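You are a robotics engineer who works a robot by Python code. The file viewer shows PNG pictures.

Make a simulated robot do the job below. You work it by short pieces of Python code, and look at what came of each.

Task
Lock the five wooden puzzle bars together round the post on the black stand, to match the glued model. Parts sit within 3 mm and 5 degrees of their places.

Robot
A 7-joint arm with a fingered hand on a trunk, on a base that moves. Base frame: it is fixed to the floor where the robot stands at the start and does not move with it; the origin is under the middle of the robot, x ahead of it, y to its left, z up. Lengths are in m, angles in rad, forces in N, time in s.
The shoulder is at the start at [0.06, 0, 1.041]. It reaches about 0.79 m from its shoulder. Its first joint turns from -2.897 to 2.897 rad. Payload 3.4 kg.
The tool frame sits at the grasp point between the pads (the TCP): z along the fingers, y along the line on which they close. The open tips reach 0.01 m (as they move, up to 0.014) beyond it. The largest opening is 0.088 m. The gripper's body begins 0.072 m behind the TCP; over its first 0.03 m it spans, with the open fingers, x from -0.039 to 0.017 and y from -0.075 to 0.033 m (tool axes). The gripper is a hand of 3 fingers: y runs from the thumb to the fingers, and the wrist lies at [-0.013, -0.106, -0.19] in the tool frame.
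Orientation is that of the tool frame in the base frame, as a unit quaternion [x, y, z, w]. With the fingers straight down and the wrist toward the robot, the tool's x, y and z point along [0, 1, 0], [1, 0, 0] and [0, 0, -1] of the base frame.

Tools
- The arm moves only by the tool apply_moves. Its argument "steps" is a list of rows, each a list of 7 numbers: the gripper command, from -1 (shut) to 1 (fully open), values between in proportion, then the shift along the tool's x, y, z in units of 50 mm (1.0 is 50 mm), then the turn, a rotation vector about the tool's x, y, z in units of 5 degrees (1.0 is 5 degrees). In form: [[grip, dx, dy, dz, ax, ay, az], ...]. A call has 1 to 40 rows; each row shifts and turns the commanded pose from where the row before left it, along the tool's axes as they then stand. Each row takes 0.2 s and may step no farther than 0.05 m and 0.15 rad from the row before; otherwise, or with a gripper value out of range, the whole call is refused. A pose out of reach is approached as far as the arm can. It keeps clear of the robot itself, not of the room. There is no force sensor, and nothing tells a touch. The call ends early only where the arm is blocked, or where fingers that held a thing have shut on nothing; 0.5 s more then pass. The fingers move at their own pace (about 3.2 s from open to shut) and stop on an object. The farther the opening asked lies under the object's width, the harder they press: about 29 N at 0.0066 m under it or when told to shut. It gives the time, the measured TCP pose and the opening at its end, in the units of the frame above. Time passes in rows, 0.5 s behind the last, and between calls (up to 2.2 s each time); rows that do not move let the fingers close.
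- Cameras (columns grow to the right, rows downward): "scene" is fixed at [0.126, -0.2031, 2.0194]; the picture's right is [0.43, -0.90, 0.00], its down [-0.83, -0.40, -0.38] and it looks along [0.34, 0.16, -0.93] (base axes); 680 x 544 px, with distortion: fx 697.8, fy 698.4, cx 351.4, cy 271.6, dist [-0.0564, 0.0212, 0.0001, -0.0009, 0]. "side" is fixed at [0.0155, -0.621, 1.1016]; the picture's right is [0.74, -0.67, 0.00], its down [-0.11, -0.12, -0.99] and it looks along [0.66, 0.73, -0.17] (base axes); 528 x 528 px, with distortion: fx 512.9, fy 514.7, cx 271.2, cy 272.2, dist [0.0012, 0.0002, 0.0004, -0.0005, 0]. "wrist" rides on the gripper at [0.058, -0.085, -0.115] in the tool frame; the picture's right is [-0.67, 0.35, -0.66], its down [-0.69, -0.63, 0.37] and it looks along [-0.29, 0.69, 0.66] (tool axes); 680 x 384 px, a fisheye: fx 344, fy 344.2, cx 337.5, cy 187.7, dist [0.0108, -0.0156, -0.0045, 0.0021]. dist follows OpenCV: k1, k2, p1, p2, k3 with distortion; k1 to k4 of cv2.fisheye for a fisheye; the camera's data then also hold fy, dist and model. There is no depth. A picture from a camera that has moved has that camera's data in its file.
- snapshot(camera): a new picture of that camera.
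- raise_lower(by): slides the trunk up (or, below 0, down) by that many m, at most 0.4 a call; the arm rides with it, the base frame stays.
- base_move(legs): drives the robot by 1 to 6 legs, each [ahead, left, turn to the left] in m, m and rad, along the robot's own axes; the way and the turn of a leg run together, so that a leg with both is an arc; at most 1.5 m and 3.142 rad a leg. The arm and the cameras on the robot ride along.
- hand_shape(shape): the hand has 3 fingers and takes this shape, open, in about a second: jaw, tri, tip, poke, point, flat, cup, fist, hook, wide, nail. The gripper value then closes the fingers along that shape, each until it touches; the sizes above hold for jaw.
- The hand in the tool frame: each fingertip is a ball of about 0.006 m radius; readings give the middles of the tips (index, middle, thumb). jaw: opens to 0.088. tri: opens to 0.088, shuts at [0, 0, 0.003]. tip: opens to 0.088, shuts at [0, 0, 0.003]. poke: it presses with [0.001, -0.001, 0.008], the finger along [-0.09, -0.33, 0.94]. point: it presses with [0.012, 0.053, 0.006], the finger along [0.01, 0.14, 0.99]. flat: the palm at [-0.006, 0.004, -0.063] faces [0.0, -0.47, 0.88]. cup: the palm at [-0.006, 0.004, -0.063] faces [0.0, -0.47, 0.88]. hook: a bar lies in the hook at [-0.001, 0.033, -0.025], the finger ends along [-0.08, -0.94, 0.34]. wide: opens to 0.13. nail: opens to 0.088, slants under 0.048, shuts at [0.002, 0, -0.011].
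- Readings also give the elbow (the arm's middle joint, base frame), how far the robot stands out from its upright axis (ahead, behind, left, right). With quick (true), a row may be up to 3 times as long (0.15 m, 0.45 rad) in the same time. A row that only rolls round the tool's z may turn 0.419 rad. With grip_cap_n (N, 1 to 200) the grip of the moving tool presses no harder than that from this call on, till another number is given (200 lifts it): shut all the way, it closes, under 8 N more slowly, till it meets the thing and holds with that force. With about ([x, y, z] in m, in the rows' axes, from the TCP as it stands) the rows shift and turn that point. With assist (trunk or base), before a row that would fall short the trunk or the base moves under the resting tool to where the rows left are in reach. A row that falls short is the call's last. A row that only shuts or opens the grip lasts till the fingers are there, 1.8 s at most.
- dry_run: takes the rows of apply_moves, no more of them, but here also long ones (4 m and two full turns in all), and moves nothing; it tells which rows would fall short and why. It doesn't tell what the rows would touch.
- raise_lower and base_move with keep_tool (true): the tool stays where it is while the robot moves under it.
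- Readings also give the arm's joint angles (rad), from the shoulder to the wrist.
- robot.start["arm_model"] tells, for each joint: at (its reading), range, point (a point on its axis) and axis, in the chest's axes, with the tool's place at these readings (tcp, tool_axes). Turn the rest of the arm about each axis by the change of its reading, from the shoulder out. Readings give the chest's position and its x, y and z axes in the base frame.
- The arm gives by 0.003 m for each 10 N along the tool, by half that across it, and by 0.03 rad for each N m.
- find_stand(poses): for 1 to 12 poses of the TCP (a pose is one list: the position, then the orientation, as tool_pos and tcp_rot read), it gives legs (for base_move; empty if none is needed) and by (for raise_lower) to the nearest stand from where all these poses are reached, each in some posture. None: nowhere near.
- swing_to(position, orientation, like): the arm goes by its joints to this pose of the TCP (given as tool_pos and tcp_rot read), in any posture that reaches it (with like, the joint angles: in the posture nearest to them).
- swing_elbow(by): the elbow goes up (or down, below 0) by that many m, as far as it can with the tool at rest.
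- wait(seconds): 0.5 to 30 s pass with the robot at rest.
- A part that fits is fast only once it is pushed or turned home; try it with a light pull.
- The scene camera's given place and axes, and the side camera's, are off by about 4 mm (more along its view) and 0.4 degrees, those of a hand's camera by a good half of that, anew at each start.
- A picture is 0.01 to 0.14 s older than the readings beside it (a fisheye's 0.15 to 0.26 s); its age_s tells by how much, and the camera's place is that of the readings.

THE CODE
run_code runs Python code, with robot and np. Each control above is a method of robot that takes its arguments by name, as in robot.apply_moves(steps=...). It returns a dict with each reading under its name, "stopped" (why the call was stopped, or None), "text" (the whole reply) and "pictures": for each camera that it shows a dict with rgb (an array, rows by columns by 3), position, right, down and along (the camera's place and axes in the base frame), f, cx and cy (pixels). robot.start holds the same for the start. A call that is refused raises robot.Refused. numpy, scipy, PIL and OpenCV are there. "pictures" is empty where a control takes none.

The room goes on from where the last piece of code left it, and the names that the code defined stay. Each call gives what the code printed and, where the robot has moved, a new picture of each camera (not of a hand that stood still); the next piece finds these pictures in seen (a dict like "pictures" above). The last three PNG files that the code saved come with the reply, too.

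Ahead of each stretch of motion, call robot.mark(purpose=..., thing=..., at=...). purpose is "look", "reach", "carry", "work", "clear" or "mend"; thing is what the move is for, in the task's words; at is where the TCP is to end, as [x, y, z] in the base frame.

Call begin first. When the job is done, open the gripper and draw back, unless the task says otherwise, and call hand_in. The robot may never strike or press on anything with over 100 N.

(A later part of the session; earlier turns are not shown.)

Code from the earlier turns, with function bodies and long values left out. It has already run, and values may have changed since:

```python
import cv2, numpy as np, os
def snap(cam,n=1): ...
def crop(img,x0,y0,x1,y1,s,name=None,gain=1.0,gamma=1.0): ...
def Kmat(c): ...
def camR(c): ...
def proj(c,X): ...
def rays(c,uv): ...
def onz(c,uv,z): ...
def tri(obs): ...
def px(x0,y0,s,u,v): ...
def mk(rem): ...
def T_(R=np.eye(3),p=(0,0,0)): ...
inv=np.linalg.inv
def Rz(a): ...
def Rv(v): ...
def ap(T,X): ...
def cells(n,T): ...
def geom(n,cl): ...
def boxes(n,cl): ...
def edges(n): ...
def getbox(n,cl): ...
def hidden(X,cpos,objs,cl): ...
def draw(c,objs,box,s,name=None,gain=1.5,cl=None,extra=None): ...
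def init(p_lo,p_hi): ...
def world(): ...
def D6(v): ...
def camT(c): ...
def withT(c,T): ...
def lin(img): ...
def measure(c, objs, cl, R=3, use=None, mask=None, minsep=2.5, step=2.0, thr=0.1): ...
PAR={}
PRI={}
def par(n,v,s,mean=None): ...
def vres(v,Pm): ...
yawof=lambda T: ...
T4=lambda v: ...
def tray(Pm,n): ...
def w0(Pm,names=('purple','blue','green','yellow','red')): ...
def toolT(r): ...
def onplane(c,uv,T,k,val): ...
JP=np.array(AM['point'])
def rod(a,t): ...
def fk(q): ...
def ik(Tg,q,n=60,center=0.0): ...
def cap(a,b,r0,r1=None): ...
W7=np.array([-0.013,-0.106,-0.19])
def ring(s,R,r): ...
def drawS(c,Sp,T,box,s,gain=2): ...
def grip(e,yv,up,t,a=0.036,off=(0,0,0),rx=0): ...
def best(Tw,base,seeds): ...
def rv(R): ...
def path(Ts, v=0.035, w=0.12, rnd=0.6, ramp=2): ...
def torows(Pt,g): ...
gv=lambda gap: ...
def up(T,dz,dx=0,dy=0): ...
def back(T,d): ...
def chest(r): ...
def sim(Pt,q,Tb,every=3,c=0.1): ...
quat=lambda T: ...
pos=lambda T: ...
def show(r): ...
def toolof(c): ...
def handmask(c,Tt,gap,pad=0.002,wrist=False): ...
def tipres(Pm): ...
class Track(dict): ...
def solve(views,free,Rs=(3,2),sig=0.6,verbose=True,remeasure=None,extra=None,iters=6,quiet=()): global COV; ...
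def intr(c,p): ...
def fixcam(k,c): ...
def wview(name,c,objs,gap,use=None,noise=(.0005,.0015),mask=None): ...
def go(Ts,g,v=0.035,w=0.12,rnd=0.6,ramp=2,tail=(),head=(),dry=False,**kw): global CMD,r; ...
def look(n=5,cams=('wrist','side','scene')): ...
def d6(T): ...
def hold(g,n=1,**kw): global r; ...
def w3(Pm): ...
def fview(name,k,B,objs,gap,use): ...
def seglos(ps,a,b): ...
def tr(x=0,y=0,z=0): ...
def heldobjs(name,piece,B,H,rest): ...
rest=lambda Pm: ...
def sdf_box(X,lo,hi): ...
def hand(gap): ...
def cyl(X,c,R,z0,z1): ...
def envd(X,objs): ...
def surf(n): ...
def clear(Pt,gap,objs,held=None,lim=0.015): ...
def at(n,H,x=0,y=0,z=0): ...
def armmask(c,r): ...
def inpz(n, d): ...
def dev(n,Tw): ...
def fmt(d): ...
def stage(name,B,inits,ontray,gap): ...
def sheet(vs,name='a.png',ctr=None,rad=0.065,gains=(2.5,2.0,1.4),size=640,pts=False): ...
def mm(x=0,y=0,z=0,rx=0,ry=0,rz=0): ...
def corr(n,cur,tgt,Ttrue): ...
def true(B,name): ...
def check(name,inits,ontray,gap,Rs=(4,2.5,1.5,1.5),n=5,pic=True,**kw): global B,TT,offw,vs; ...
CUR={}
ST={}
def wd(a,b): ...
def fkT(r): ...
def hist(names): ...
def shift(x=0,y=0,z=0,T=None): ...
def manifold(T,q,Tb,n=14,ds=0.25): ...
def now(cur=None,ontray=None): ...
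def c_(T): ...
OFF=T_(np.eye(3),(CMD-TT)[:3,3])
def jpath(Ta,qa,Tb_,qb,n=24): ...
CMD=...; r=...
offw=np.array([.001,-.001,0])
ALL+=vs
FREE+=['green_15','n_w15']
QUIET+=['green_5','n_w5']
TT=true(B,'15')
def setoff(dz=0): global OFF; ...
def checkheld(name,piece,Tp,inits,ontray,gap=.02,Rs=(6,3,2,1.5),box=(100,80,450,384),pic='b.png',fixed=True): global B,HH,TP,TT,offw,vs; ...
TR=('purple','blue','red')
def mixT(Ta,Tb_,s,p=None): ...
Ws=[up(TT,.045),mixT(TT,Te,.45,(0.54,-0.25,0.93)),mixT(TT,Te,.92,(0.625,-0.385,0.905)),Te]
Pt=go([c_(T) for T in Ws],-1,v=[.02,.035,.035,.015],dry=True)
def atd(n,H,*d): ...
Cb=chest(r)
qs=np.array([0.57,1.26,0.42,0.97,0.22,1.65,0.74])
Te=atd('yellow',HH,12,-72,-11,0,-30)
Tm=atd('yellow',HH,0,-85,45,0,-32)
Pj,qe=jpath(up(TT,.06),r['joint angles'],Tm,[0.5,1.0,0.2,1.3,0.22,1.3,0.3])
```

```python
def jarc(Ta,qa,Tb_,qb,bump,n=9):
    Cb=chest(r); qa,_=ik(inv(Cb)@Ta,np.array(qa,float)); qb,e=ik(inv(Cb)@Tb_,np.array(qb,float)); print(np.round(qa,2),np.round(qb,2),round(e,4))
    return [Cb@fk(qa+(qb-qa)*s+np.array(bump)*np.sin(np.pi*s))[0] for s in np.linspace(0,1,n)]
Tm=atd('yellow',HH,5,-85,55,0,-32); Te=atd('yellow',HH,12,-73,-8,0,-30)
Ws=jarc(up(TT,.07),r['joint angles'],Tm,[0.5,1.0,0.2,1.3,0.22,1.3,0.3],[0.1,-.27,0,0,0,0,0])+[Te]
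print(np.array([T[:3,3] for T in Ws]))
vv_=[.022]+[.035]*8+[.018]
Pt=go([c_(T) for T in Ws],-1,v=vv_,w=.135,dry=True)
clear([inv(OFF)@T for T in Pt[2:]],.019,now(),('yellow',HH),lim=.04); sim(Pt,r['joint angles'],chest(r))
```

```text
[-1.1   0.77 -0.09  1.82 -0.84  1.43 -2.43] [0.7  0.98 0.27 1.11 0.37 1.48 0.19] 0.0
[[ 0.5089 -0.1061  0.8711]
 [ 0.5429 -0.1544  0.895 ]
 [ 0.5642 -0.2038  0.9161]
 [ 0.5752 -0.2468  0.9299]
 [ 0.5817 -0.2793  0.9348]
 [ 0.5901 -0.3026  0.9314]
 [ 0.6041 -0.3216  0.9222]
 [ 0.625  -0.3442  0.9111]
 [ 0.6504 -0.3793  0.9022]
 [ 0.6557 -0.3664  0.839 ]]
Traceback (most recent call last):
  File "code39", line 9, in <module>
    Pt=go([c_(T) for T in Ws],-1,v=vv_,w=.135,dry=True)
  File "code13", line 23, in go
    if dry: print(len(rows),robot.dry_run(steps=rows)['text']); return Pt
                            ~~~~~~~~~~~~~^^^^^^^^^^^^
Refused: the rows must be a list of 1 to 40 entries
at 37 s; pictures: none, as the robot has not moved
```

```python
print([round(np.linalg.norm(rv(a[:3,:3].T@b[:3,:3])),2) for a,b in zip(Ws[:-1],Ws[1:])], np.linalg.norm(rv(TT[:3,:3].T@Tm[:3,:3])))
for bump in ([0.1,-.27,0,0,0,0,0],[0.1,-.15,0,0.1,0,-.6,0],[0.1,-.15,0,0.25,0,-.9,0],[0.1,-.15,0,0.35,0,-1.1,0]):
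    Ws=jarc(up(TT,.07),r['joint angles'],Tm,[0.4,1.0,0.0,1.3,0.6,1.4,0.1],bump,13)+[Te]
    Pt=path([TT]+Ws,[.022]+[.035]*12+[.018],.135)
    print(bump,len(Pt),round(sum(np.linalg.norm(rv(a[:3,:3].T@b[:3,:3])) for a,b in zip(Ws[:-1],Ws[1:])),2),np.round([T[:3,3] for T in Ws[2:12:2]],3).tolist())
    clear(Pt[3:],.019,now(),('yellow',HH),lim=.03)
```

```text
[np.float64(0.65), np.float64(0.64), np.float64(0.62), np.float64(0.59), np.float64(0.57), np.float64(0.55), np.float64(0.55), np.float64(0.55), np.float64(0.03)] 2.08278666777343
[-1.1   0.77 -0.09  1.82 -0.84  1.43 -2.43] [ 0.53  0.96 -0.04  1.11  0.61  1.54  0.08] 0.0
[0.1, -0.27, 0, 0, 0, 0, 0] 45 4.74 [[0.549, -0.178, 0.906], [0.565, -0.241, 0.93], [0.573, -0.283, 0.94], [0.588, -0.31, 0.935], [0.615, -0.336, 0.921]]
    piece-post4 10.6 mm at 0.19 [ 48.  12. -12.]
    hand-post4 26.9 mm at 0.58 [-15.  36. -28.]
    piece-green0 11.1 mm at 1.00 [48. 12. -9.]
    hand-table 20.9 mm at 1.00 [-15.  36. -28.]
    piece-stand 23.9 mm at 1.00 [ 21. -12. -12.]
[-1.1   0.77 -0.09  1.82 -0.84  1.43 -2.43] [ 0.53  0.96 -0.04  1.11  0.61  1.54  0.08] 0.0
[0.1, -0.15, 0, 0.1, 0, -0.6, 0] 48 5.07 [[0.56, -0.155, 0.84], [0.607, -0.205, 0.83], [0.639, -0.264, 0.831], [0.649, -0.314, 0.837], [0.648, -0.346, 0.857]]
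    piece-rim 17.4 mm at 0.26 [-36. -12. -12.]
    hand-rim 7.9 mm at 0.29 [-12.  28.  -8.]
    piece-stand -12.9 mm at 0.50 [ 18. -12. -12.]
    piece-post4 -9.7 mm at 0.26 [ 48.   6. -12.]
    piece-green0 -5.7 mm at 0.50 [-48.  -6. -12.]
    hand-floor 21.1 mm at 0.30 [-13.  29. -11.]
    piece-table -17.5 mm at 0.58 [ 48. -12. -12.]
    hand-table 20.9 mm at 1.00 [-15.  36. -28.]
    hand-stand 8.7 mm at 0.41 [-12.  27.  -6.]
    hand-post4 -18.3 mm at 0.49 [  3. -30. -40.]
    hand-green0 -16.7 mm at 0.57 [-15.  35. -25.]
[-1.1   0.77 -0.09  1.82 -0.84  1.43 -2.43] [ 0.53  0.96 -0.04  1.11  0.61  1.54  0.08] 0.0
[0.1, -0.15, 0, 0.25, 0, -0.9, 0] 49 5.23 [[0.553, -0.152, 0.813], [0.601, -0.196, 0.792], [0.642, -0.259, 0.792], [0.655, -0.319, 0.8], [0.653, -0.351, 0.83]]
    piece-rim -2.9 mm at 0.18 [-12. -12. -12.]
    hand-rim -10.9 mm at 0.40 [-15.  32. -42.]
    piece-floor -1.6 mm at 0.25 [-42. -12. -12.]
    hand-floor -9.8 mm at 0.27 [-15.  36. -28.]
    piece-table -20.3 mm at 0.53 [  0.   0. -12.]
    hand-table -13.8 mm at 0.34 [-12.  27.  -6.]
    piece-stand -12.9 mm at 0.58 [-30. -12.  12.]
    piece-post4 -10.5 mm at 0.48 [-48.  12.  12.]
    piece-green0 7.6 mm at 0.86 [48. 12. 12.]
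    hand-stand -19.9 mm at 0.48 [  9.  27. -15.]
    hand-post4 -22.1 mm at 0.55 [  4. -29. -90.]
    hand-green0 -16.9 mm at 0.62 [  9.  26. -59.]
[-1.1   0.77 -0.09  1.82 -0.84  1.43 -2.43] [ 0.53  0.96 -0.04  1.11  0.61  1.54  0.08] 0.0
[0.1, -0.15, 0, 0.35, 0, -1.1, 0] 50 5.34 [[0.546, -0.15, 0.795], [0.594, -0.19, 0.77], [0.64, -0.256, 0.771], [0.656, -0.323, 0.779], [0.654, -0.355, 0.813]]
    piece-rim -2.9 mm at 0.21 [-30. -12.  12.]
    piece-table -20.3 mm at 0.75 [  0.   0. -12.]
    piece-floor -1.8 mm at 0.27 [-48.  12.  -9.]
    hand-floor -9.8 mm at 0.26 [ 11.  30. -37.]
    hand-rim -10.8 mm at 0.40 [ 10.  26. -55.]
    hand-table -28.2 mm at 0.32 [-15.  36. -28.]
    piece-stand -12.9 mm at 0.53 [-48.  12.  -9.]
    piece-post4 9.7 mm at 0.50 [-48.  12.  12.]
    hand-stand -20.9 mm at 0.58 [ 11.  31. -34.]
    hand-post4 -21.4 mm at 0.53 [-14. -40. -95.]
    hand-green0 -24.2 mm at 0.60 [ -6.  10. -73.]
    piece-green0 10.6 mm at 0.87 [48. 12. 12.]
at 37 s; pictures: none, as the robot has not moved
```

```python
Tm=atd('yellow',HH,8,-82,42,0,-31)
Ws=jarc(up(TT,.065),r['joint angles'],Tm,[0.45,1.0,0.1,1.3,0.5,1.4,0.1],[0.1,-.335,0,0.02,0,0,0],13)
vv_=[.025]+[.04]*12
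Pt=go([c_(T) for T in Ws],-1,v=vv_,w=.14,dry=True)
cm=clear([inv(OFF)@T for T in Pt[3:]],.019,now(),('yellow',HH),lim=.04); sim(Pt,r['joint angles'],chest(r),6)
txt=robot.dry_run(steps=torows(Pt,-1))['text']
if cm>0.015 and txt.startswith('every row'):
    robot.mark(purpose='carry',thing='yellow puzzle bar',at=pos(Te))
    go([c_(T) for T in Ws],-1,v=vv_,w=.14)
    H0=HH.copy(); checkheld('18','yellow',lambda T:T@HH,CUR,TR,Rs=(10,6,3,2,1.5),box=(60,40,450,384)); print(d6(inv(H0)@HH),fmt(dev('yellow',TP)))
```

```text
[-1.1   0.78 -0.09  1.81 -0.84  1.42 -2.42] [0.57 1.   0.06 1.08 0.53 1.52 0.13] 0.0
39 every row is in reach
fingertips at the last pose, as now bent (base frame): [[0.66, -0.369, 0.875], [0.651, -0.378, 0.868], [0.641, -0.373, 0.899]]
    piece-post4 11.7 mm at 0.20 [ 48.   6. -12.]
    hand-post4 35.6 mm at 0.64 [-15.  35. -25.]
    piece-green0 31.5 mm at 0.95 [ 48. -12. -12.]
0 [-1.09  1.   -0.07  1.71 -0.85  1.36 -2.33] 0.0
6 [-0.97  0.74 -0.06  1.77 -0.77  1.44 -2.25] 0.0
12 [-0.77  0.63 -0.16  1.67 -0.49  1.42 -1.9 ] 0.0
18 [-0.58  0.58 -0.3   1.56 -0.19  1.43 -1.54] 0.0
24 [-0.36  0.62 -0.42  1.43  0.13  1.47 -1.14] 0.0
30 [-0.08  0.75 -0.44  1.29  0.45  1.54 -0.69] 0.0
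36 [ 0.26  0.95 -0.34  1.14  0.72  1.59 -0.17] 0.0
39 [ 0.39  1.02 -0.26  1.1   0.77  1.58  0.01] 0.0
at 37 s; pictures: scene, wrist, side
```

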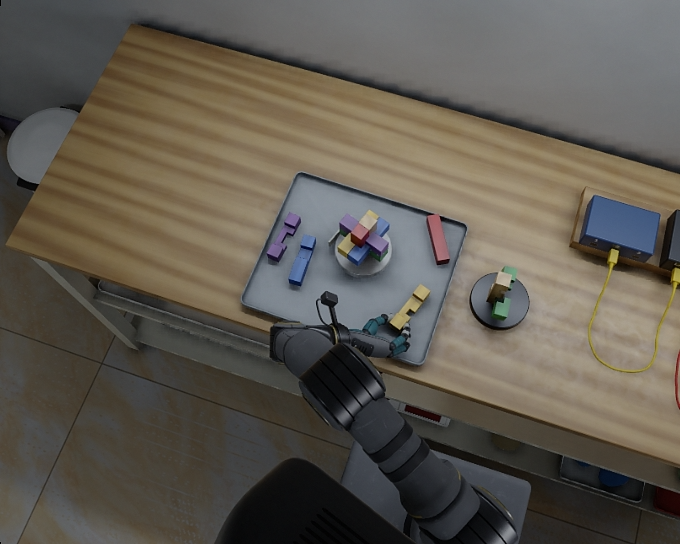

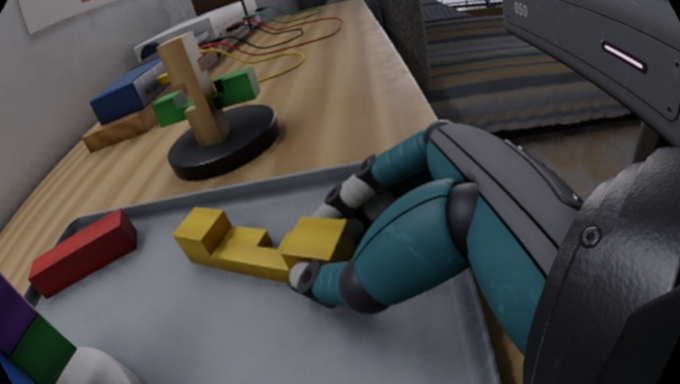

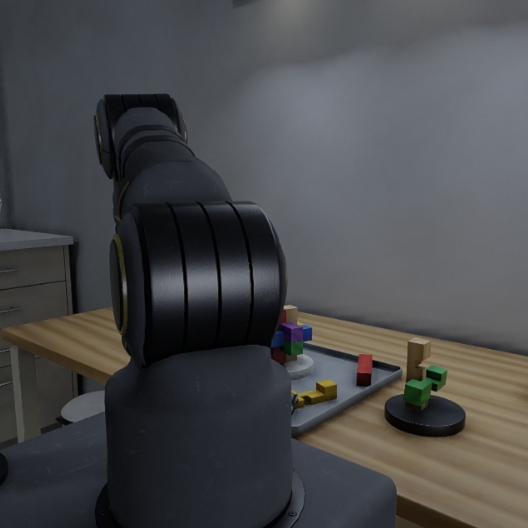

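```python
Ws=jarc(up(TT,.065),r['joint angles'],Tm,[0.45,1.0,0.1,1.3,0.5,1.4,0.1],[0.1,-.335,0,0.02,0,0,0],13)
Ws=[up(T,d) for T,d in zip(Ws,[0,.014,.022,.022,.018,.012,.006]+[0]*6)]
Pt=path([CMD]+[c_(T) for T in Ws],vv_,.14); print(len(Pt))
cm=clear([inv(OFF)@T for T in Pt[3:]],.019,now(),('yellow',HH),lim=.04)
txt=robot.dry_run(steps=torows(Pt,-1))['text']; print(txt)
if cm>0.015 and txt.startswith('every row'):
    robot.mark(purpose='carry',thing='yellow puzzle bar',at=pos(Te))
    go([c_(T) for T in Ws],-1,v=vv_,w=.14)
    H0=HH.copy(); checkheld('18','yellow',lambda T:T@HH,CUR,TR,Rs=(10,6,3,2,1.5),box=(60,40,450,384)); print(d6(inv(H0)@HH),fmt(dev('yellow',TP)))
```

```text
[-1.1   0.78 -0.09  1.81 -0.84  1.42 -2.42] [0.57 1.   0.06 1.08 0.53 1.52 0.13] 0.0
40
    piece-post4 16.5 mm at 0.94 [ 48. -12.  12.]
    hand-post4 35.7 mm at 0.65 [-15.  36. -28.]
    piece-green0 31.5 mm at 0.95 [ 48. -12. -12.]
every row is in reach
fingertips at the last pose, as now bent (base frame): [[0.66, -0.369, 0.875], [0.651, -0.378, 0.868], [0.64, -0.373, 0.899]]
{'stopped': None, 't': 45.3, 'tool_pos': [0.6509, -0.3764, 0.8857], 'tcp_rot': [0.691, 0.412, -0.047, -0.591], 'finger_gap': 0.0172, 'fingertips': [[0.0034, 0.0141, 0.0038], [-0.0088, 0.0147, 0.0043], [0.0, -0.0169, 0.0027]], 'joint angles': [0.225, 1.084, -0.585, 1.091, 1.019, 1.693, -0.07], 'elbow': [0.4489, -0.3688, 1.139], 'robot x, y, heading': [0.15, -0.3399, 0.136], 'chest position': [0.1512, -0.339, 1.0404]}
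actual-cmd mm [-0.89 -1.82  1.17] mrad [0.5 1.3 2.5]
w18 528 0.18; sd18 131 0.11; sc18 36 0.52; 
h_18 [  1.15  -0.01   0.94  -4.91  16.58 -19.3 ] +- [0.2 0.1 0.1 5.7 2.4 2.7]
true-cmd [ 1.15 -0.55  3.17] tips on piece [[-32.5, -14.7, 6.6], [-38.5, -15.2, -4.0], [-34.8, 16.4, 4.3]]
[-0.58  0.07  0.07 -0.05 -0.32 -1.19] [  6.19 -82.66  41.42  -1.26 -31.21   0.76]
at 45 s; pictures: scene, wrist, side, b.png
```

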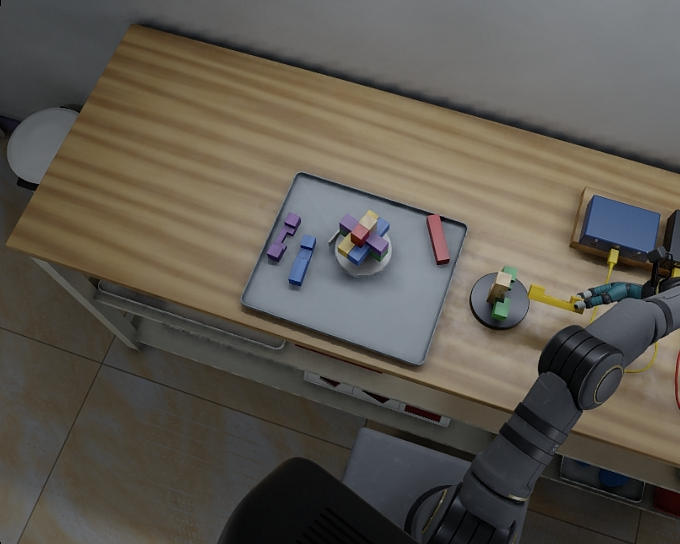

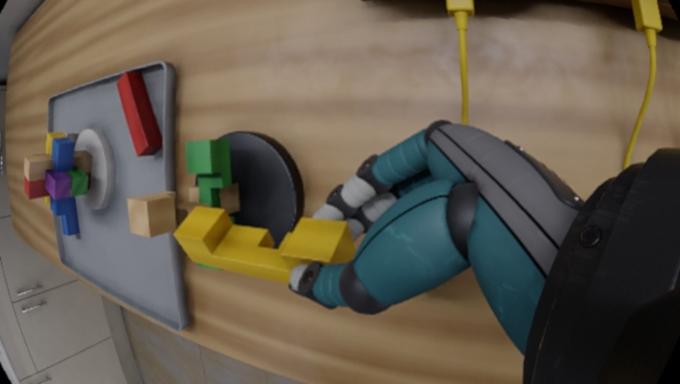

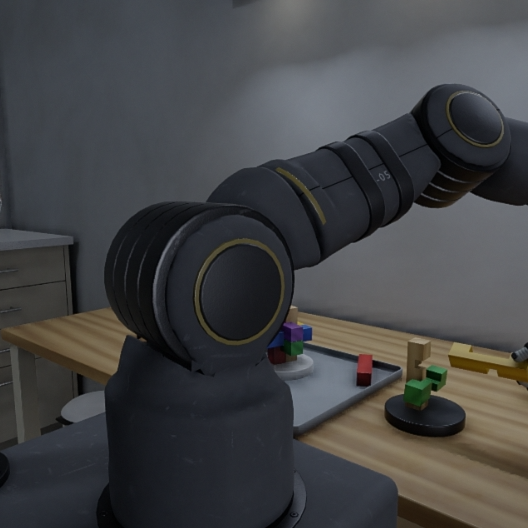

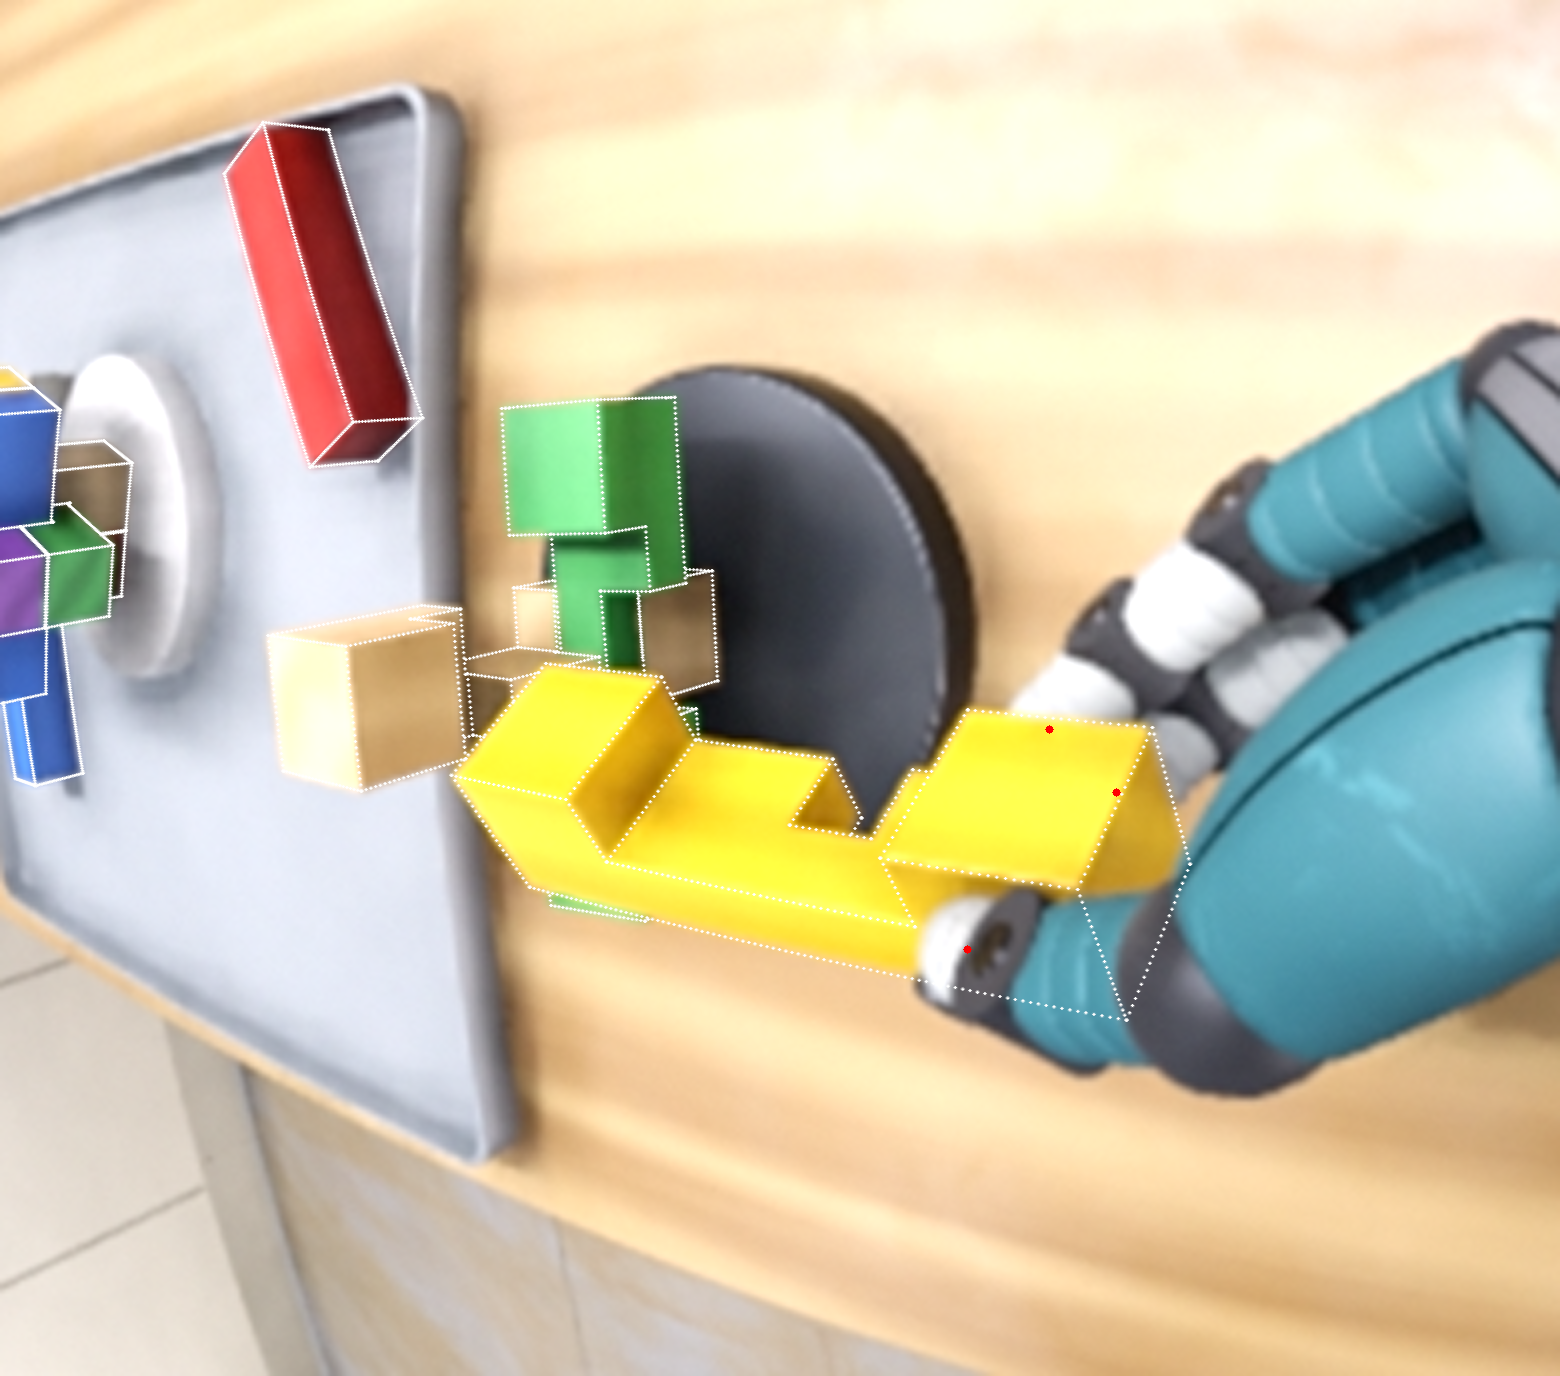

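```python
CUR['yellow']=dev('yellow',TP)
def mv(n,tg,**kw):
    kw.setdefault('tail',[-1,-1]); kw.setdefault('ramp',1)
    return go([corr(n,CUR[n],mm(*t),TT) for t in tg],-1,**kw)
mv('yellow',[(11,-72,0,0,-30),(12,-66,-10.5,0,-30)],v=[.018,.006])
check('19',{'yellow':mm(12,-66,-10.5,0,-30),'green':CUR['green']},TR,.019)
```

```text
{'stopped': None, 't': 46.9, 'tool_pos': [0.6541, -0.3585, 0.8326], 'tcp_rot': [0.686, 0.404, -0.047, -0.604], 'finger_gap': 0.0172, 'fingertips': [[0.0034, 0.0141, 0.0038], [-0.0088, 0.0147, 0.0043], [0.0, -0.0169, 0.0027]], 'joint angles': [0.229, 1.201, -0.525, 1.056, 1.051, 1.62, -0.068], 'elbow': [0.4632, -0.3694, 1.1073], 'robot x, y, heading': [0.15, -0.3399, 0.136], 'chest position': [0.1512, -0.3389, 1.0404]}
actual-cmd mm [ 0.94 -0.57 -0.29] mrad [0.9 0.3 1.5]
w19 628 0.18; sd19 291 0.10; sc19 95 0.20; 
yellow [ 14.52 -65.86 -11.41  -0.45 -29.46  -1.38] +- [0.1  0.13 0.11 0.17 0.35 0.14]
green [ 0.15 -0.96 -0.44  4.21 -0.05  1.93] +- [0.11 0.16 0.12 0.28 0.19 0.23]
true-read [ 1.82 -0.85  2.89] true-cmd [ 2.77 -1.42  2.6 ]
at 47 s; pictures: scene, wrist, side, a.png
```

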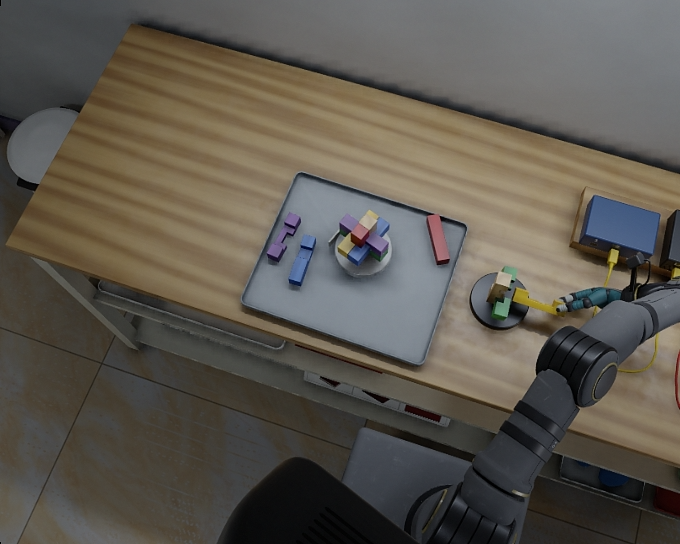

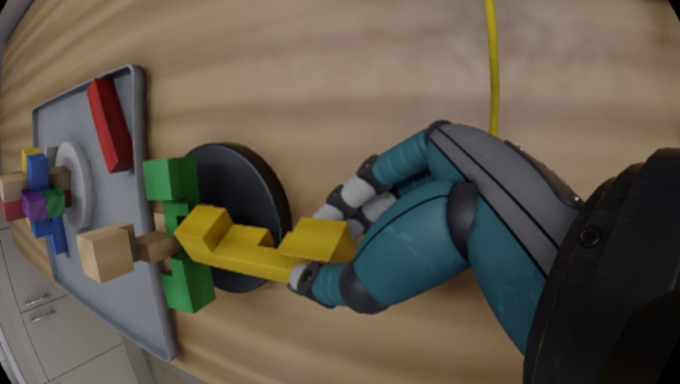

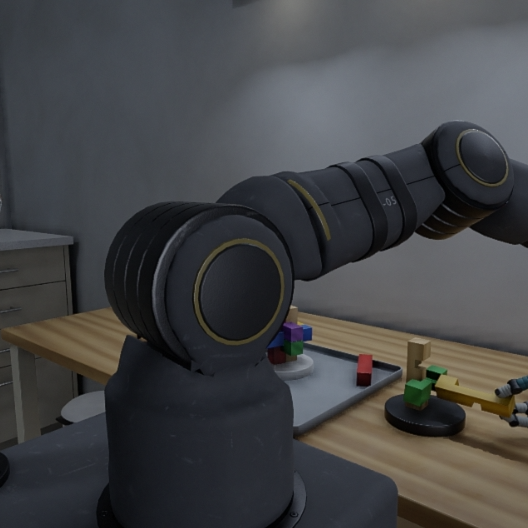

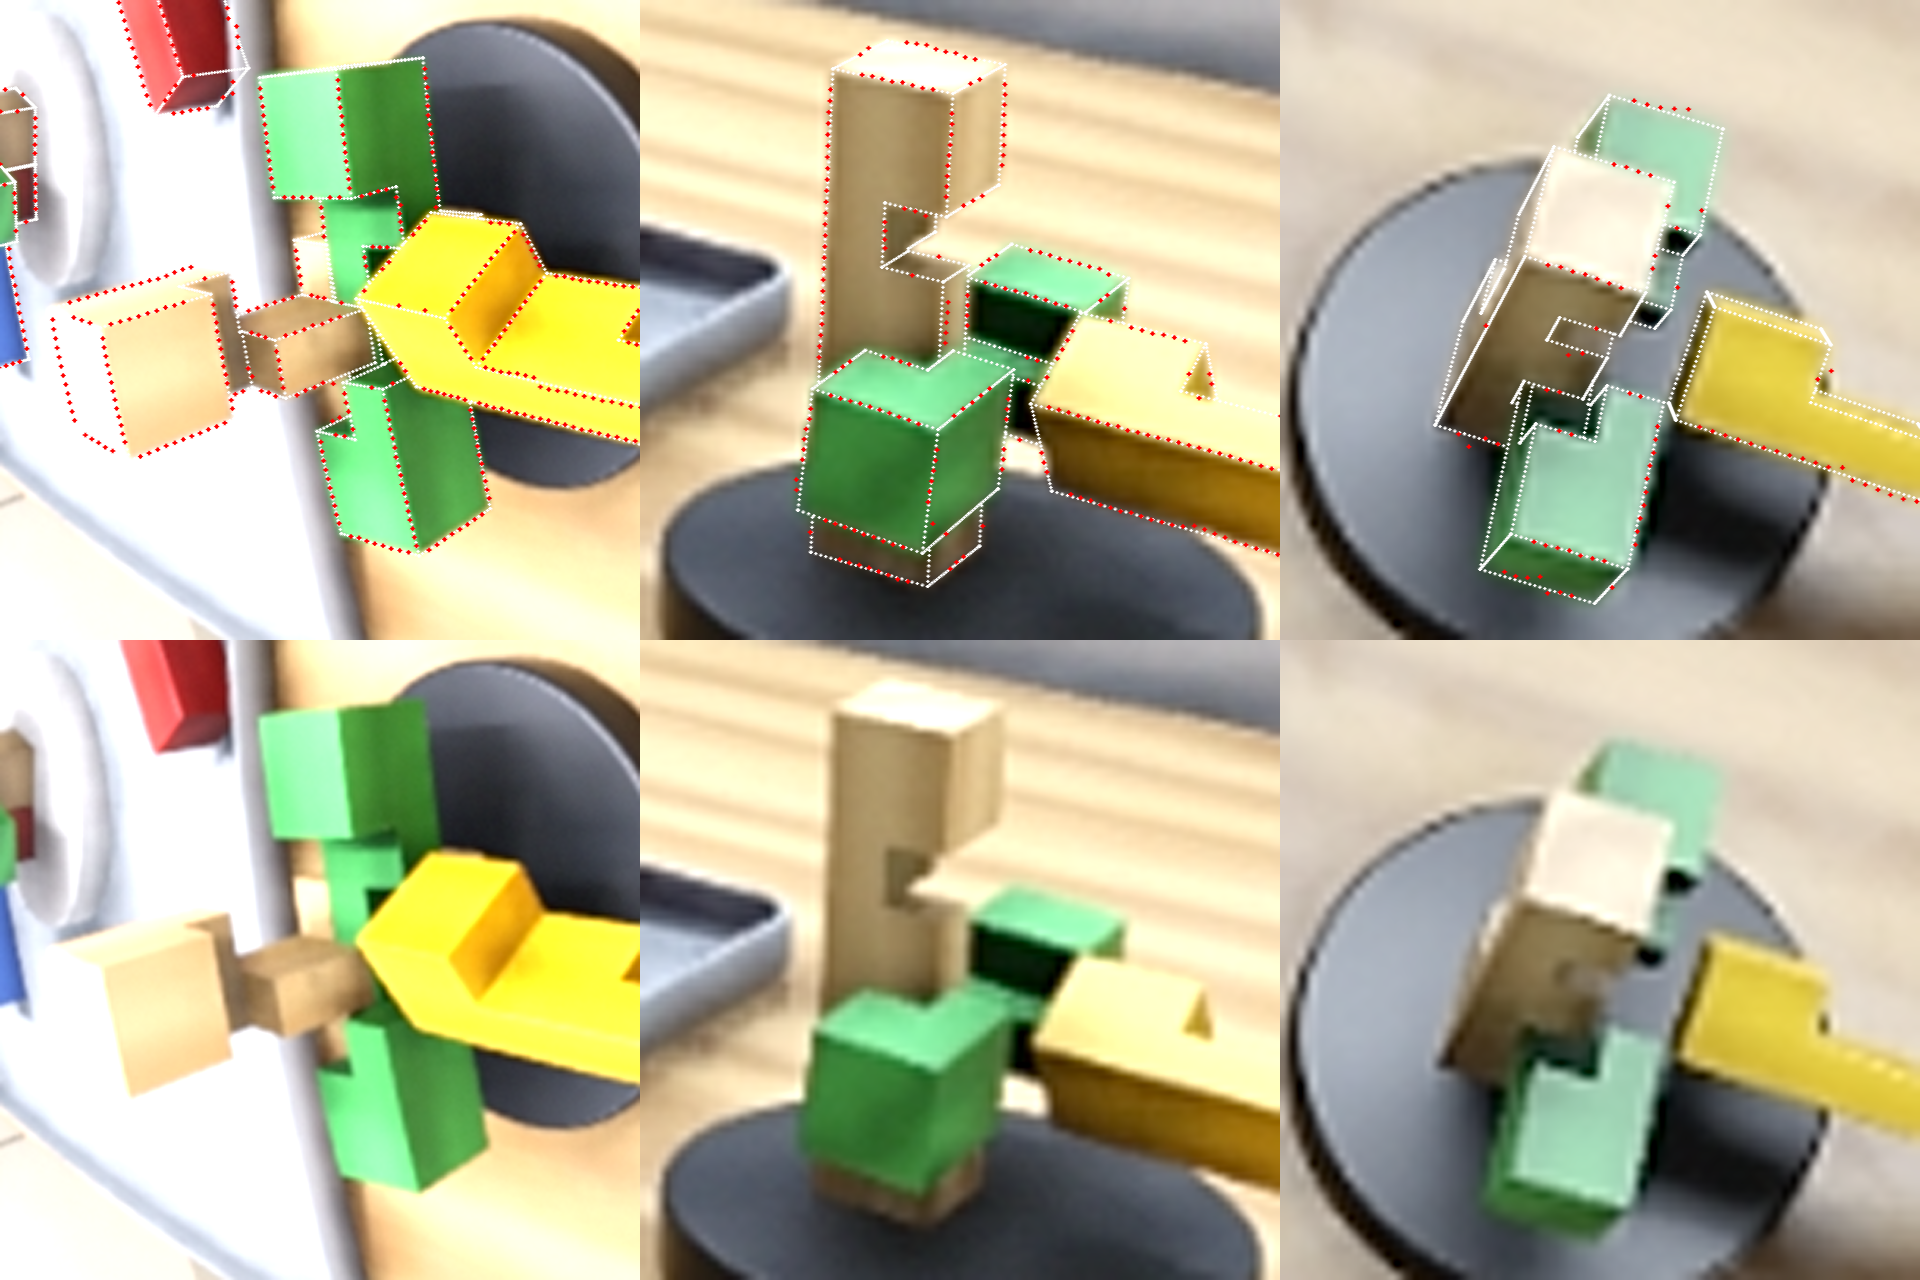

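```python
def refit(name,names):
    global ALL,FREE,QUIET,TT
    ALL+=vs; new=[n+'_'+name for n in names]+['n_w'+name]; FREE+=new; QUIET+=new
    solve(ALL,FREE,Rs=(1.5,),extra=tipres,quiet=QUIET+['green_15','n_w15']); TT=true(B,name)
    for n in names: CUR[n]=PAR[n+'_'+name].copy(); print(n,fmt(CUR[n]))
refit('19',['yellow','green'])
robot.mark(purpose='work',thing='green puzzle bar',at=pos(atd('yellow',HH,12,-59,-10.5,0,-30)))
mv('yellow',[(12,-63,-10.5,0,-30),(12,-59.4,-10.5,0,-30)],v=[.002,.001],rnd=0.3,ramp=0)
check('20',{'yellow':mm(12,-59.4,-10.5,0,-30),'green':mm(0,0,-.4,1,0,.5)},TR,.019)
```

```text
scene 350 0.17; side 528 0.13; w0 308 0.13; w1 475 0.13; w2 259 0.18; w4 613 0.18; sd4 59 0.20; sc4 59 0.20; w5 290 0.17; sd5 182 0.13; sc5 54 0.15; w15 473 0.12; sd15 190 0.12; sc15 65 0.12; w19 627 0.17; sd19 292 0.11; sc19 96 0.18; 
wrist [ 0.65  1.94 -0.94 -1.54 -0.18 -3.11] +- [0.5 0.6 1.  1.7 1.8 1. ]
zb [795.61] +- [0.8]
PZ [ 635.3  -256.97  844.1   137.96] +- [0.7 0.7 0.8 3.7]
cl [0.26 0.31 0.28] +- [0.  0.1 0. ]
yellow [ 14.75 -65.76 -11.5   -0.29 -29.44  -1.17]
green [ 0.17 -0.92 -0.43  4.23 -0.06  2.09]
{'stopped': None, 't': 48.8, 'tool_pos': [0.6514, -0.3525, 0.8351], 'tcp_rot': [0.681, 0.413, -0.049, -0.603], 'finger_gap': 0.0172, 'fingertips': [[0.0034, 0.0141, 0.0038], [-0.0088, 0.0147, 0.0043], [0.0, -0.0169, 0.0027]], 'joint angles': [0.215, 1.185, -0.522, 1.08, 1.045, 1.613, -0.087], 'elbow': [0.4608, -0.3678, 1.1108], 'robot x, y, heading': [0.15, -0.3399, 0.136], 'chest position': [0.1512, -0.3389, 1.0404]}
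actual-cmd mm [ 2.04 -1.13  1.19] mrad [ 4.2 -0.1 -0. ]
w20 645 0.16; sd20 268 0.11; sc20 91 0.11; 
yellow [ 12.56 -60.04  -9.8    0.07 -30.09  -0.21] +- [0.1  0.14 0.1  0.15 0.33 0.13]
green [ 0.1  -0.08 -0.26 -0.15 -0.1   1.32] +- [0.12 0.2  0.16 0.27 0.21 0.26]
true-read [0.69 0.11 1.5 ] true-cmd [ 2.74 -1.02  2.69]
at 49 s; pictures: scene, wrist, side, a.png
```

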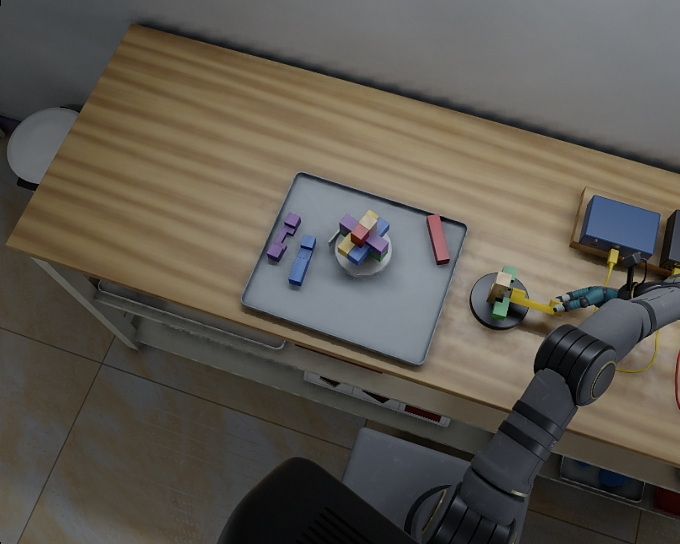

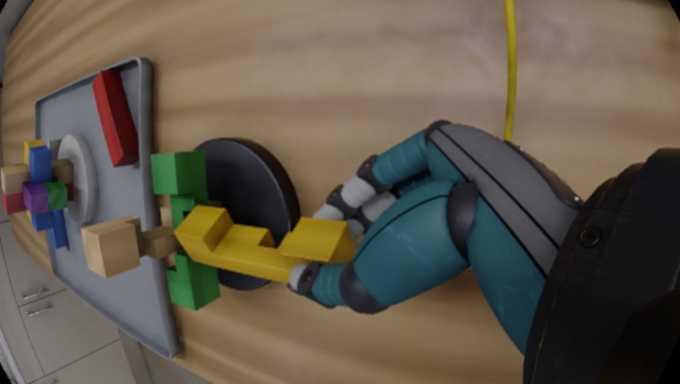

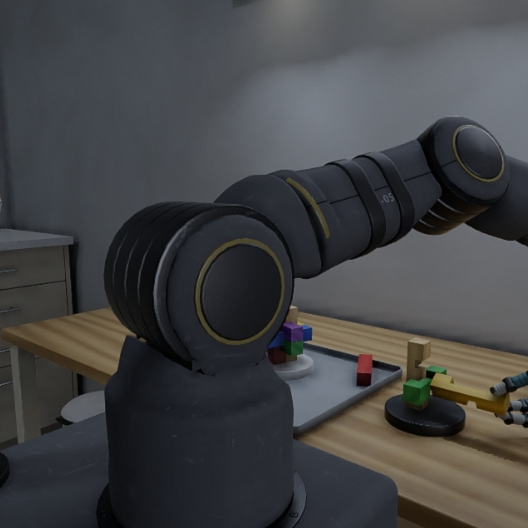

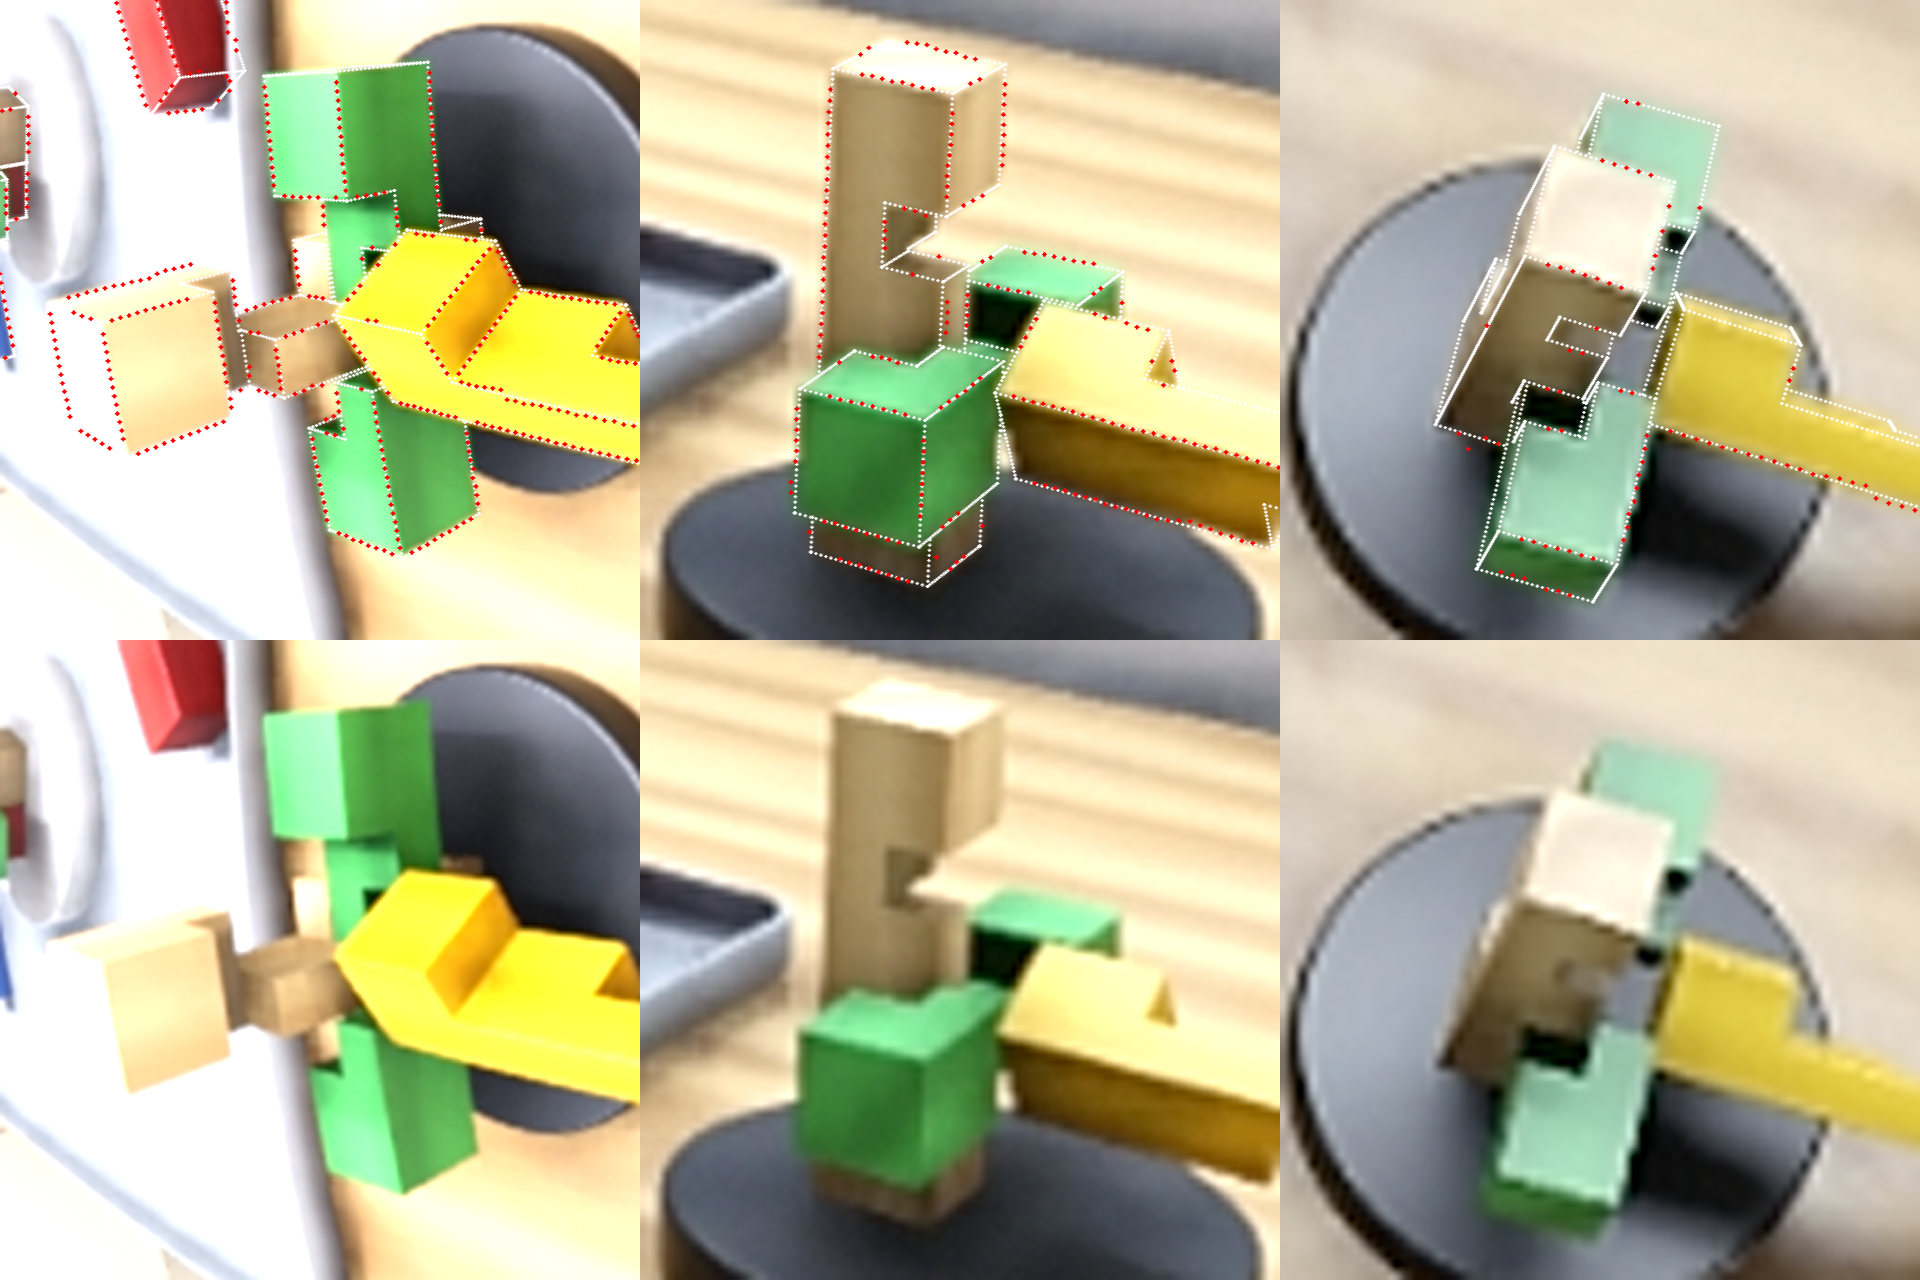

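```python
go([shift(-0.1,1.35,0)],-1,v=.0007,ramp=0,tail=[-1,-1])
check('21',{'yellow':CUR['yellow']+mm(0,1,0),'green':mm(0,.4,-.4)},TR,.019,pic=False)
```

```text
{'stopped': None, 't': 50.3, 'tool_pos': [0.6514, -0.3507, 0.8336], 'tcp_rot': [0.682, 0.412, -0.049, -0.603], 'finger_gap': 0.0169, 'fingertips': [[0.0053, 0.0145, 0.0027], [-0.0088, 0.0147, 0.0043], [-0.0012, -0.0168, 0.0029]], 'joint angles': [0.211, 1.18, -0.522, 1.089, 1.044, 1.609, -0.087], 'elbow': [0.4605, -0.3677, 1.1128], 'robot x, y, heading': [0.15, -0.3399, 0.136], 'chest position': [0.1512, -0.3391, 1.0404]}
actual-cmd mm [ 0.44 -0.42  1.58] mrad [ 4.8  2.5 -0.8]
w21 650 0.19; sd21 258 0.10; sc21 88 0.11; 
yellow [ 12.47 -59.43  -9.97   0.09 -30.75   0.01] +- [0.11 0.14 0.11 0.16 0.38 0.14]
green [-0.12  0.3  -0.23 -0.31 -0.12  0.17] +- [0.12 0.19 0.15 0.28 0.2  0.24]
true-read [ 2.35 -0.94  1.  ] true-cmd [ 2.79 -1.36  2.59]
at 50 s; pictures: scene, wrist, side
```

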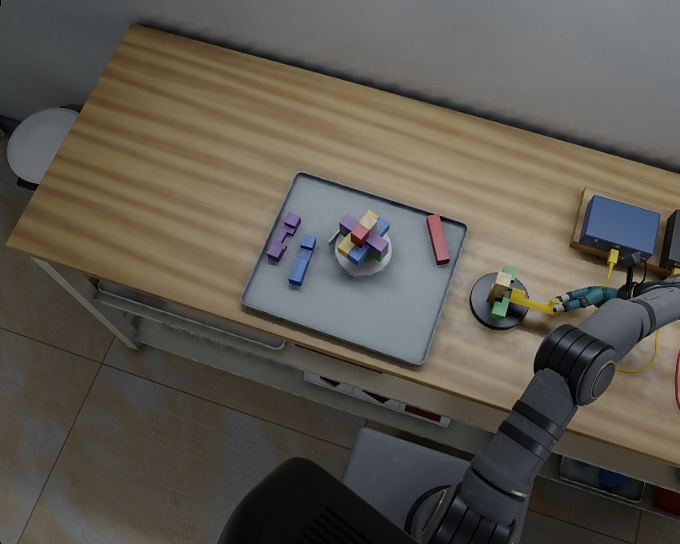

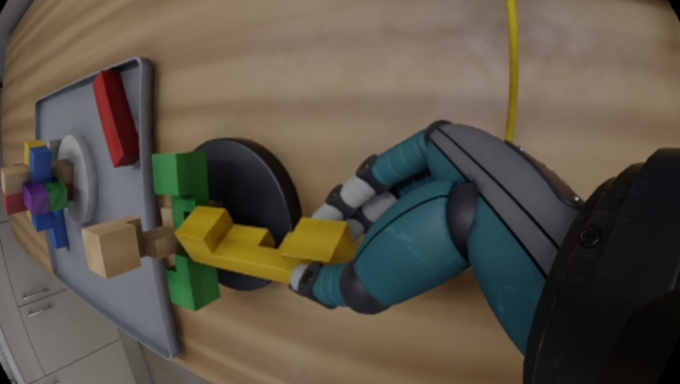

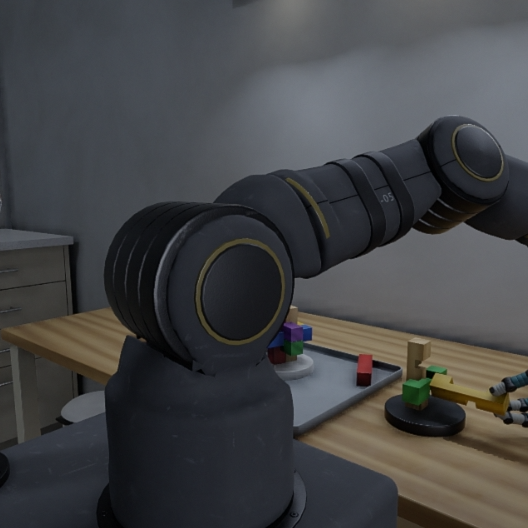

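```python
def heldH(n): return inv(TT)@T4(PAR['PZ'])@inpz(n,CUR[n])
def others(n): return now({k:d for k,d in CUR.items() if k!=n})
def trial(n,tg,gap=.019,lim=.008,skip=0,**kw):
    Pt=mv(n,tg,dry=True,**kw); X=TT@inv(CMD); return clear([X@T for T in Pt[skip:]],gap,others(n),(n,heldH(n)),lim=lim)
tg=[(12.5,-62,-10,0,-30.7),(11,-68,-6,0,-30),(-17,-62,22,0,-20),(-19,-25,20,0,-6),(-17,4,18,0,0),(-4,3.5,16)]
vv_=[.0015,.005,.016,.016,.012,.006]
cm=trial('yellow',tg,v=vv_,rnd=.4,skip=3)
trial('yellow',[(0,0,14),(0,0,-1),(0,-25,-1)],lim=-1)
if cm>0.002:
    robot.mark(purpose='carry',thing='yellow puzzle bar',at=pos(atd('yellow',heldH('yellow'))))
    mv('yellow',tg,v=vv_,rnd=.4)
    check('22',{'yellow':mm(*tg[-1]),'green':CUR['green']},TR,.019,Rs=(6,3,2,1.5))
```

```text
16 every row is in reach
fingertips at the last pose, as now bent (base frame): [[0.628, -0.284, 0.843], [0.617, -0.293, 0.842], [0.624, -0.288, 0.874]]
    piece-green0 4.2 mm at 0.28 [ 48. -12. -12.]
    piece-post4 4.0 mm at 1.00 [ 24. -12.  12.]
9 every row is in reach
fingertips at the last pose, as now bent (base frame): [[0.636, -0.312, 0.826], [0.625, -0.32, 0.825], [0.632, -0.315, 0.857]]
{'stopped': None, 't': 53.6, 'tool_pos': [0.6248, -0.2888, 0.8562], 'tcp_rot': [0.669, 0.238, -0.243, -0.661], 'finger_gap': 0.0177, 'fingertips': [[0.0052, 0.0142, 0.0045], [-0.0096, 0.0143, 0.0026], [-0.0003, -0.0173, 0.0035]], 'joint angles': [0.117, 1.278, -0.492, 0.901, 0.918, 1.911, 0.429], 'elbow': [0.4682, -0.3404, 1.0889], 'robot x, y, heading': [0.15, -0.3399, 0.136], 'chest position': [0.152, -0.3392, 1.042]}
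actual-cmd mm [ 0.53  1.48 -1.65] mrad [-4.4 -0.8  0.1]
w22 690 0.16; sd22 223 0.17; sc22 94 0.15; 
yellow [-5.32  5.91 14.39 -0.05 -0.16  1.03] +- [0.12 0.14 0.09 0.22 0.47 0.21]
green [-0.06 -0.59 -0.45  4.51 -0.13  0.18] +- [0.13 0.12 0.13 0.26 0.19 0.16]
true-read [ 0.35 -0.42  2.49] true-cmd [0.88 1.06 0.84]
at 54 s; pictures: scene, wrist, side, a.png
```

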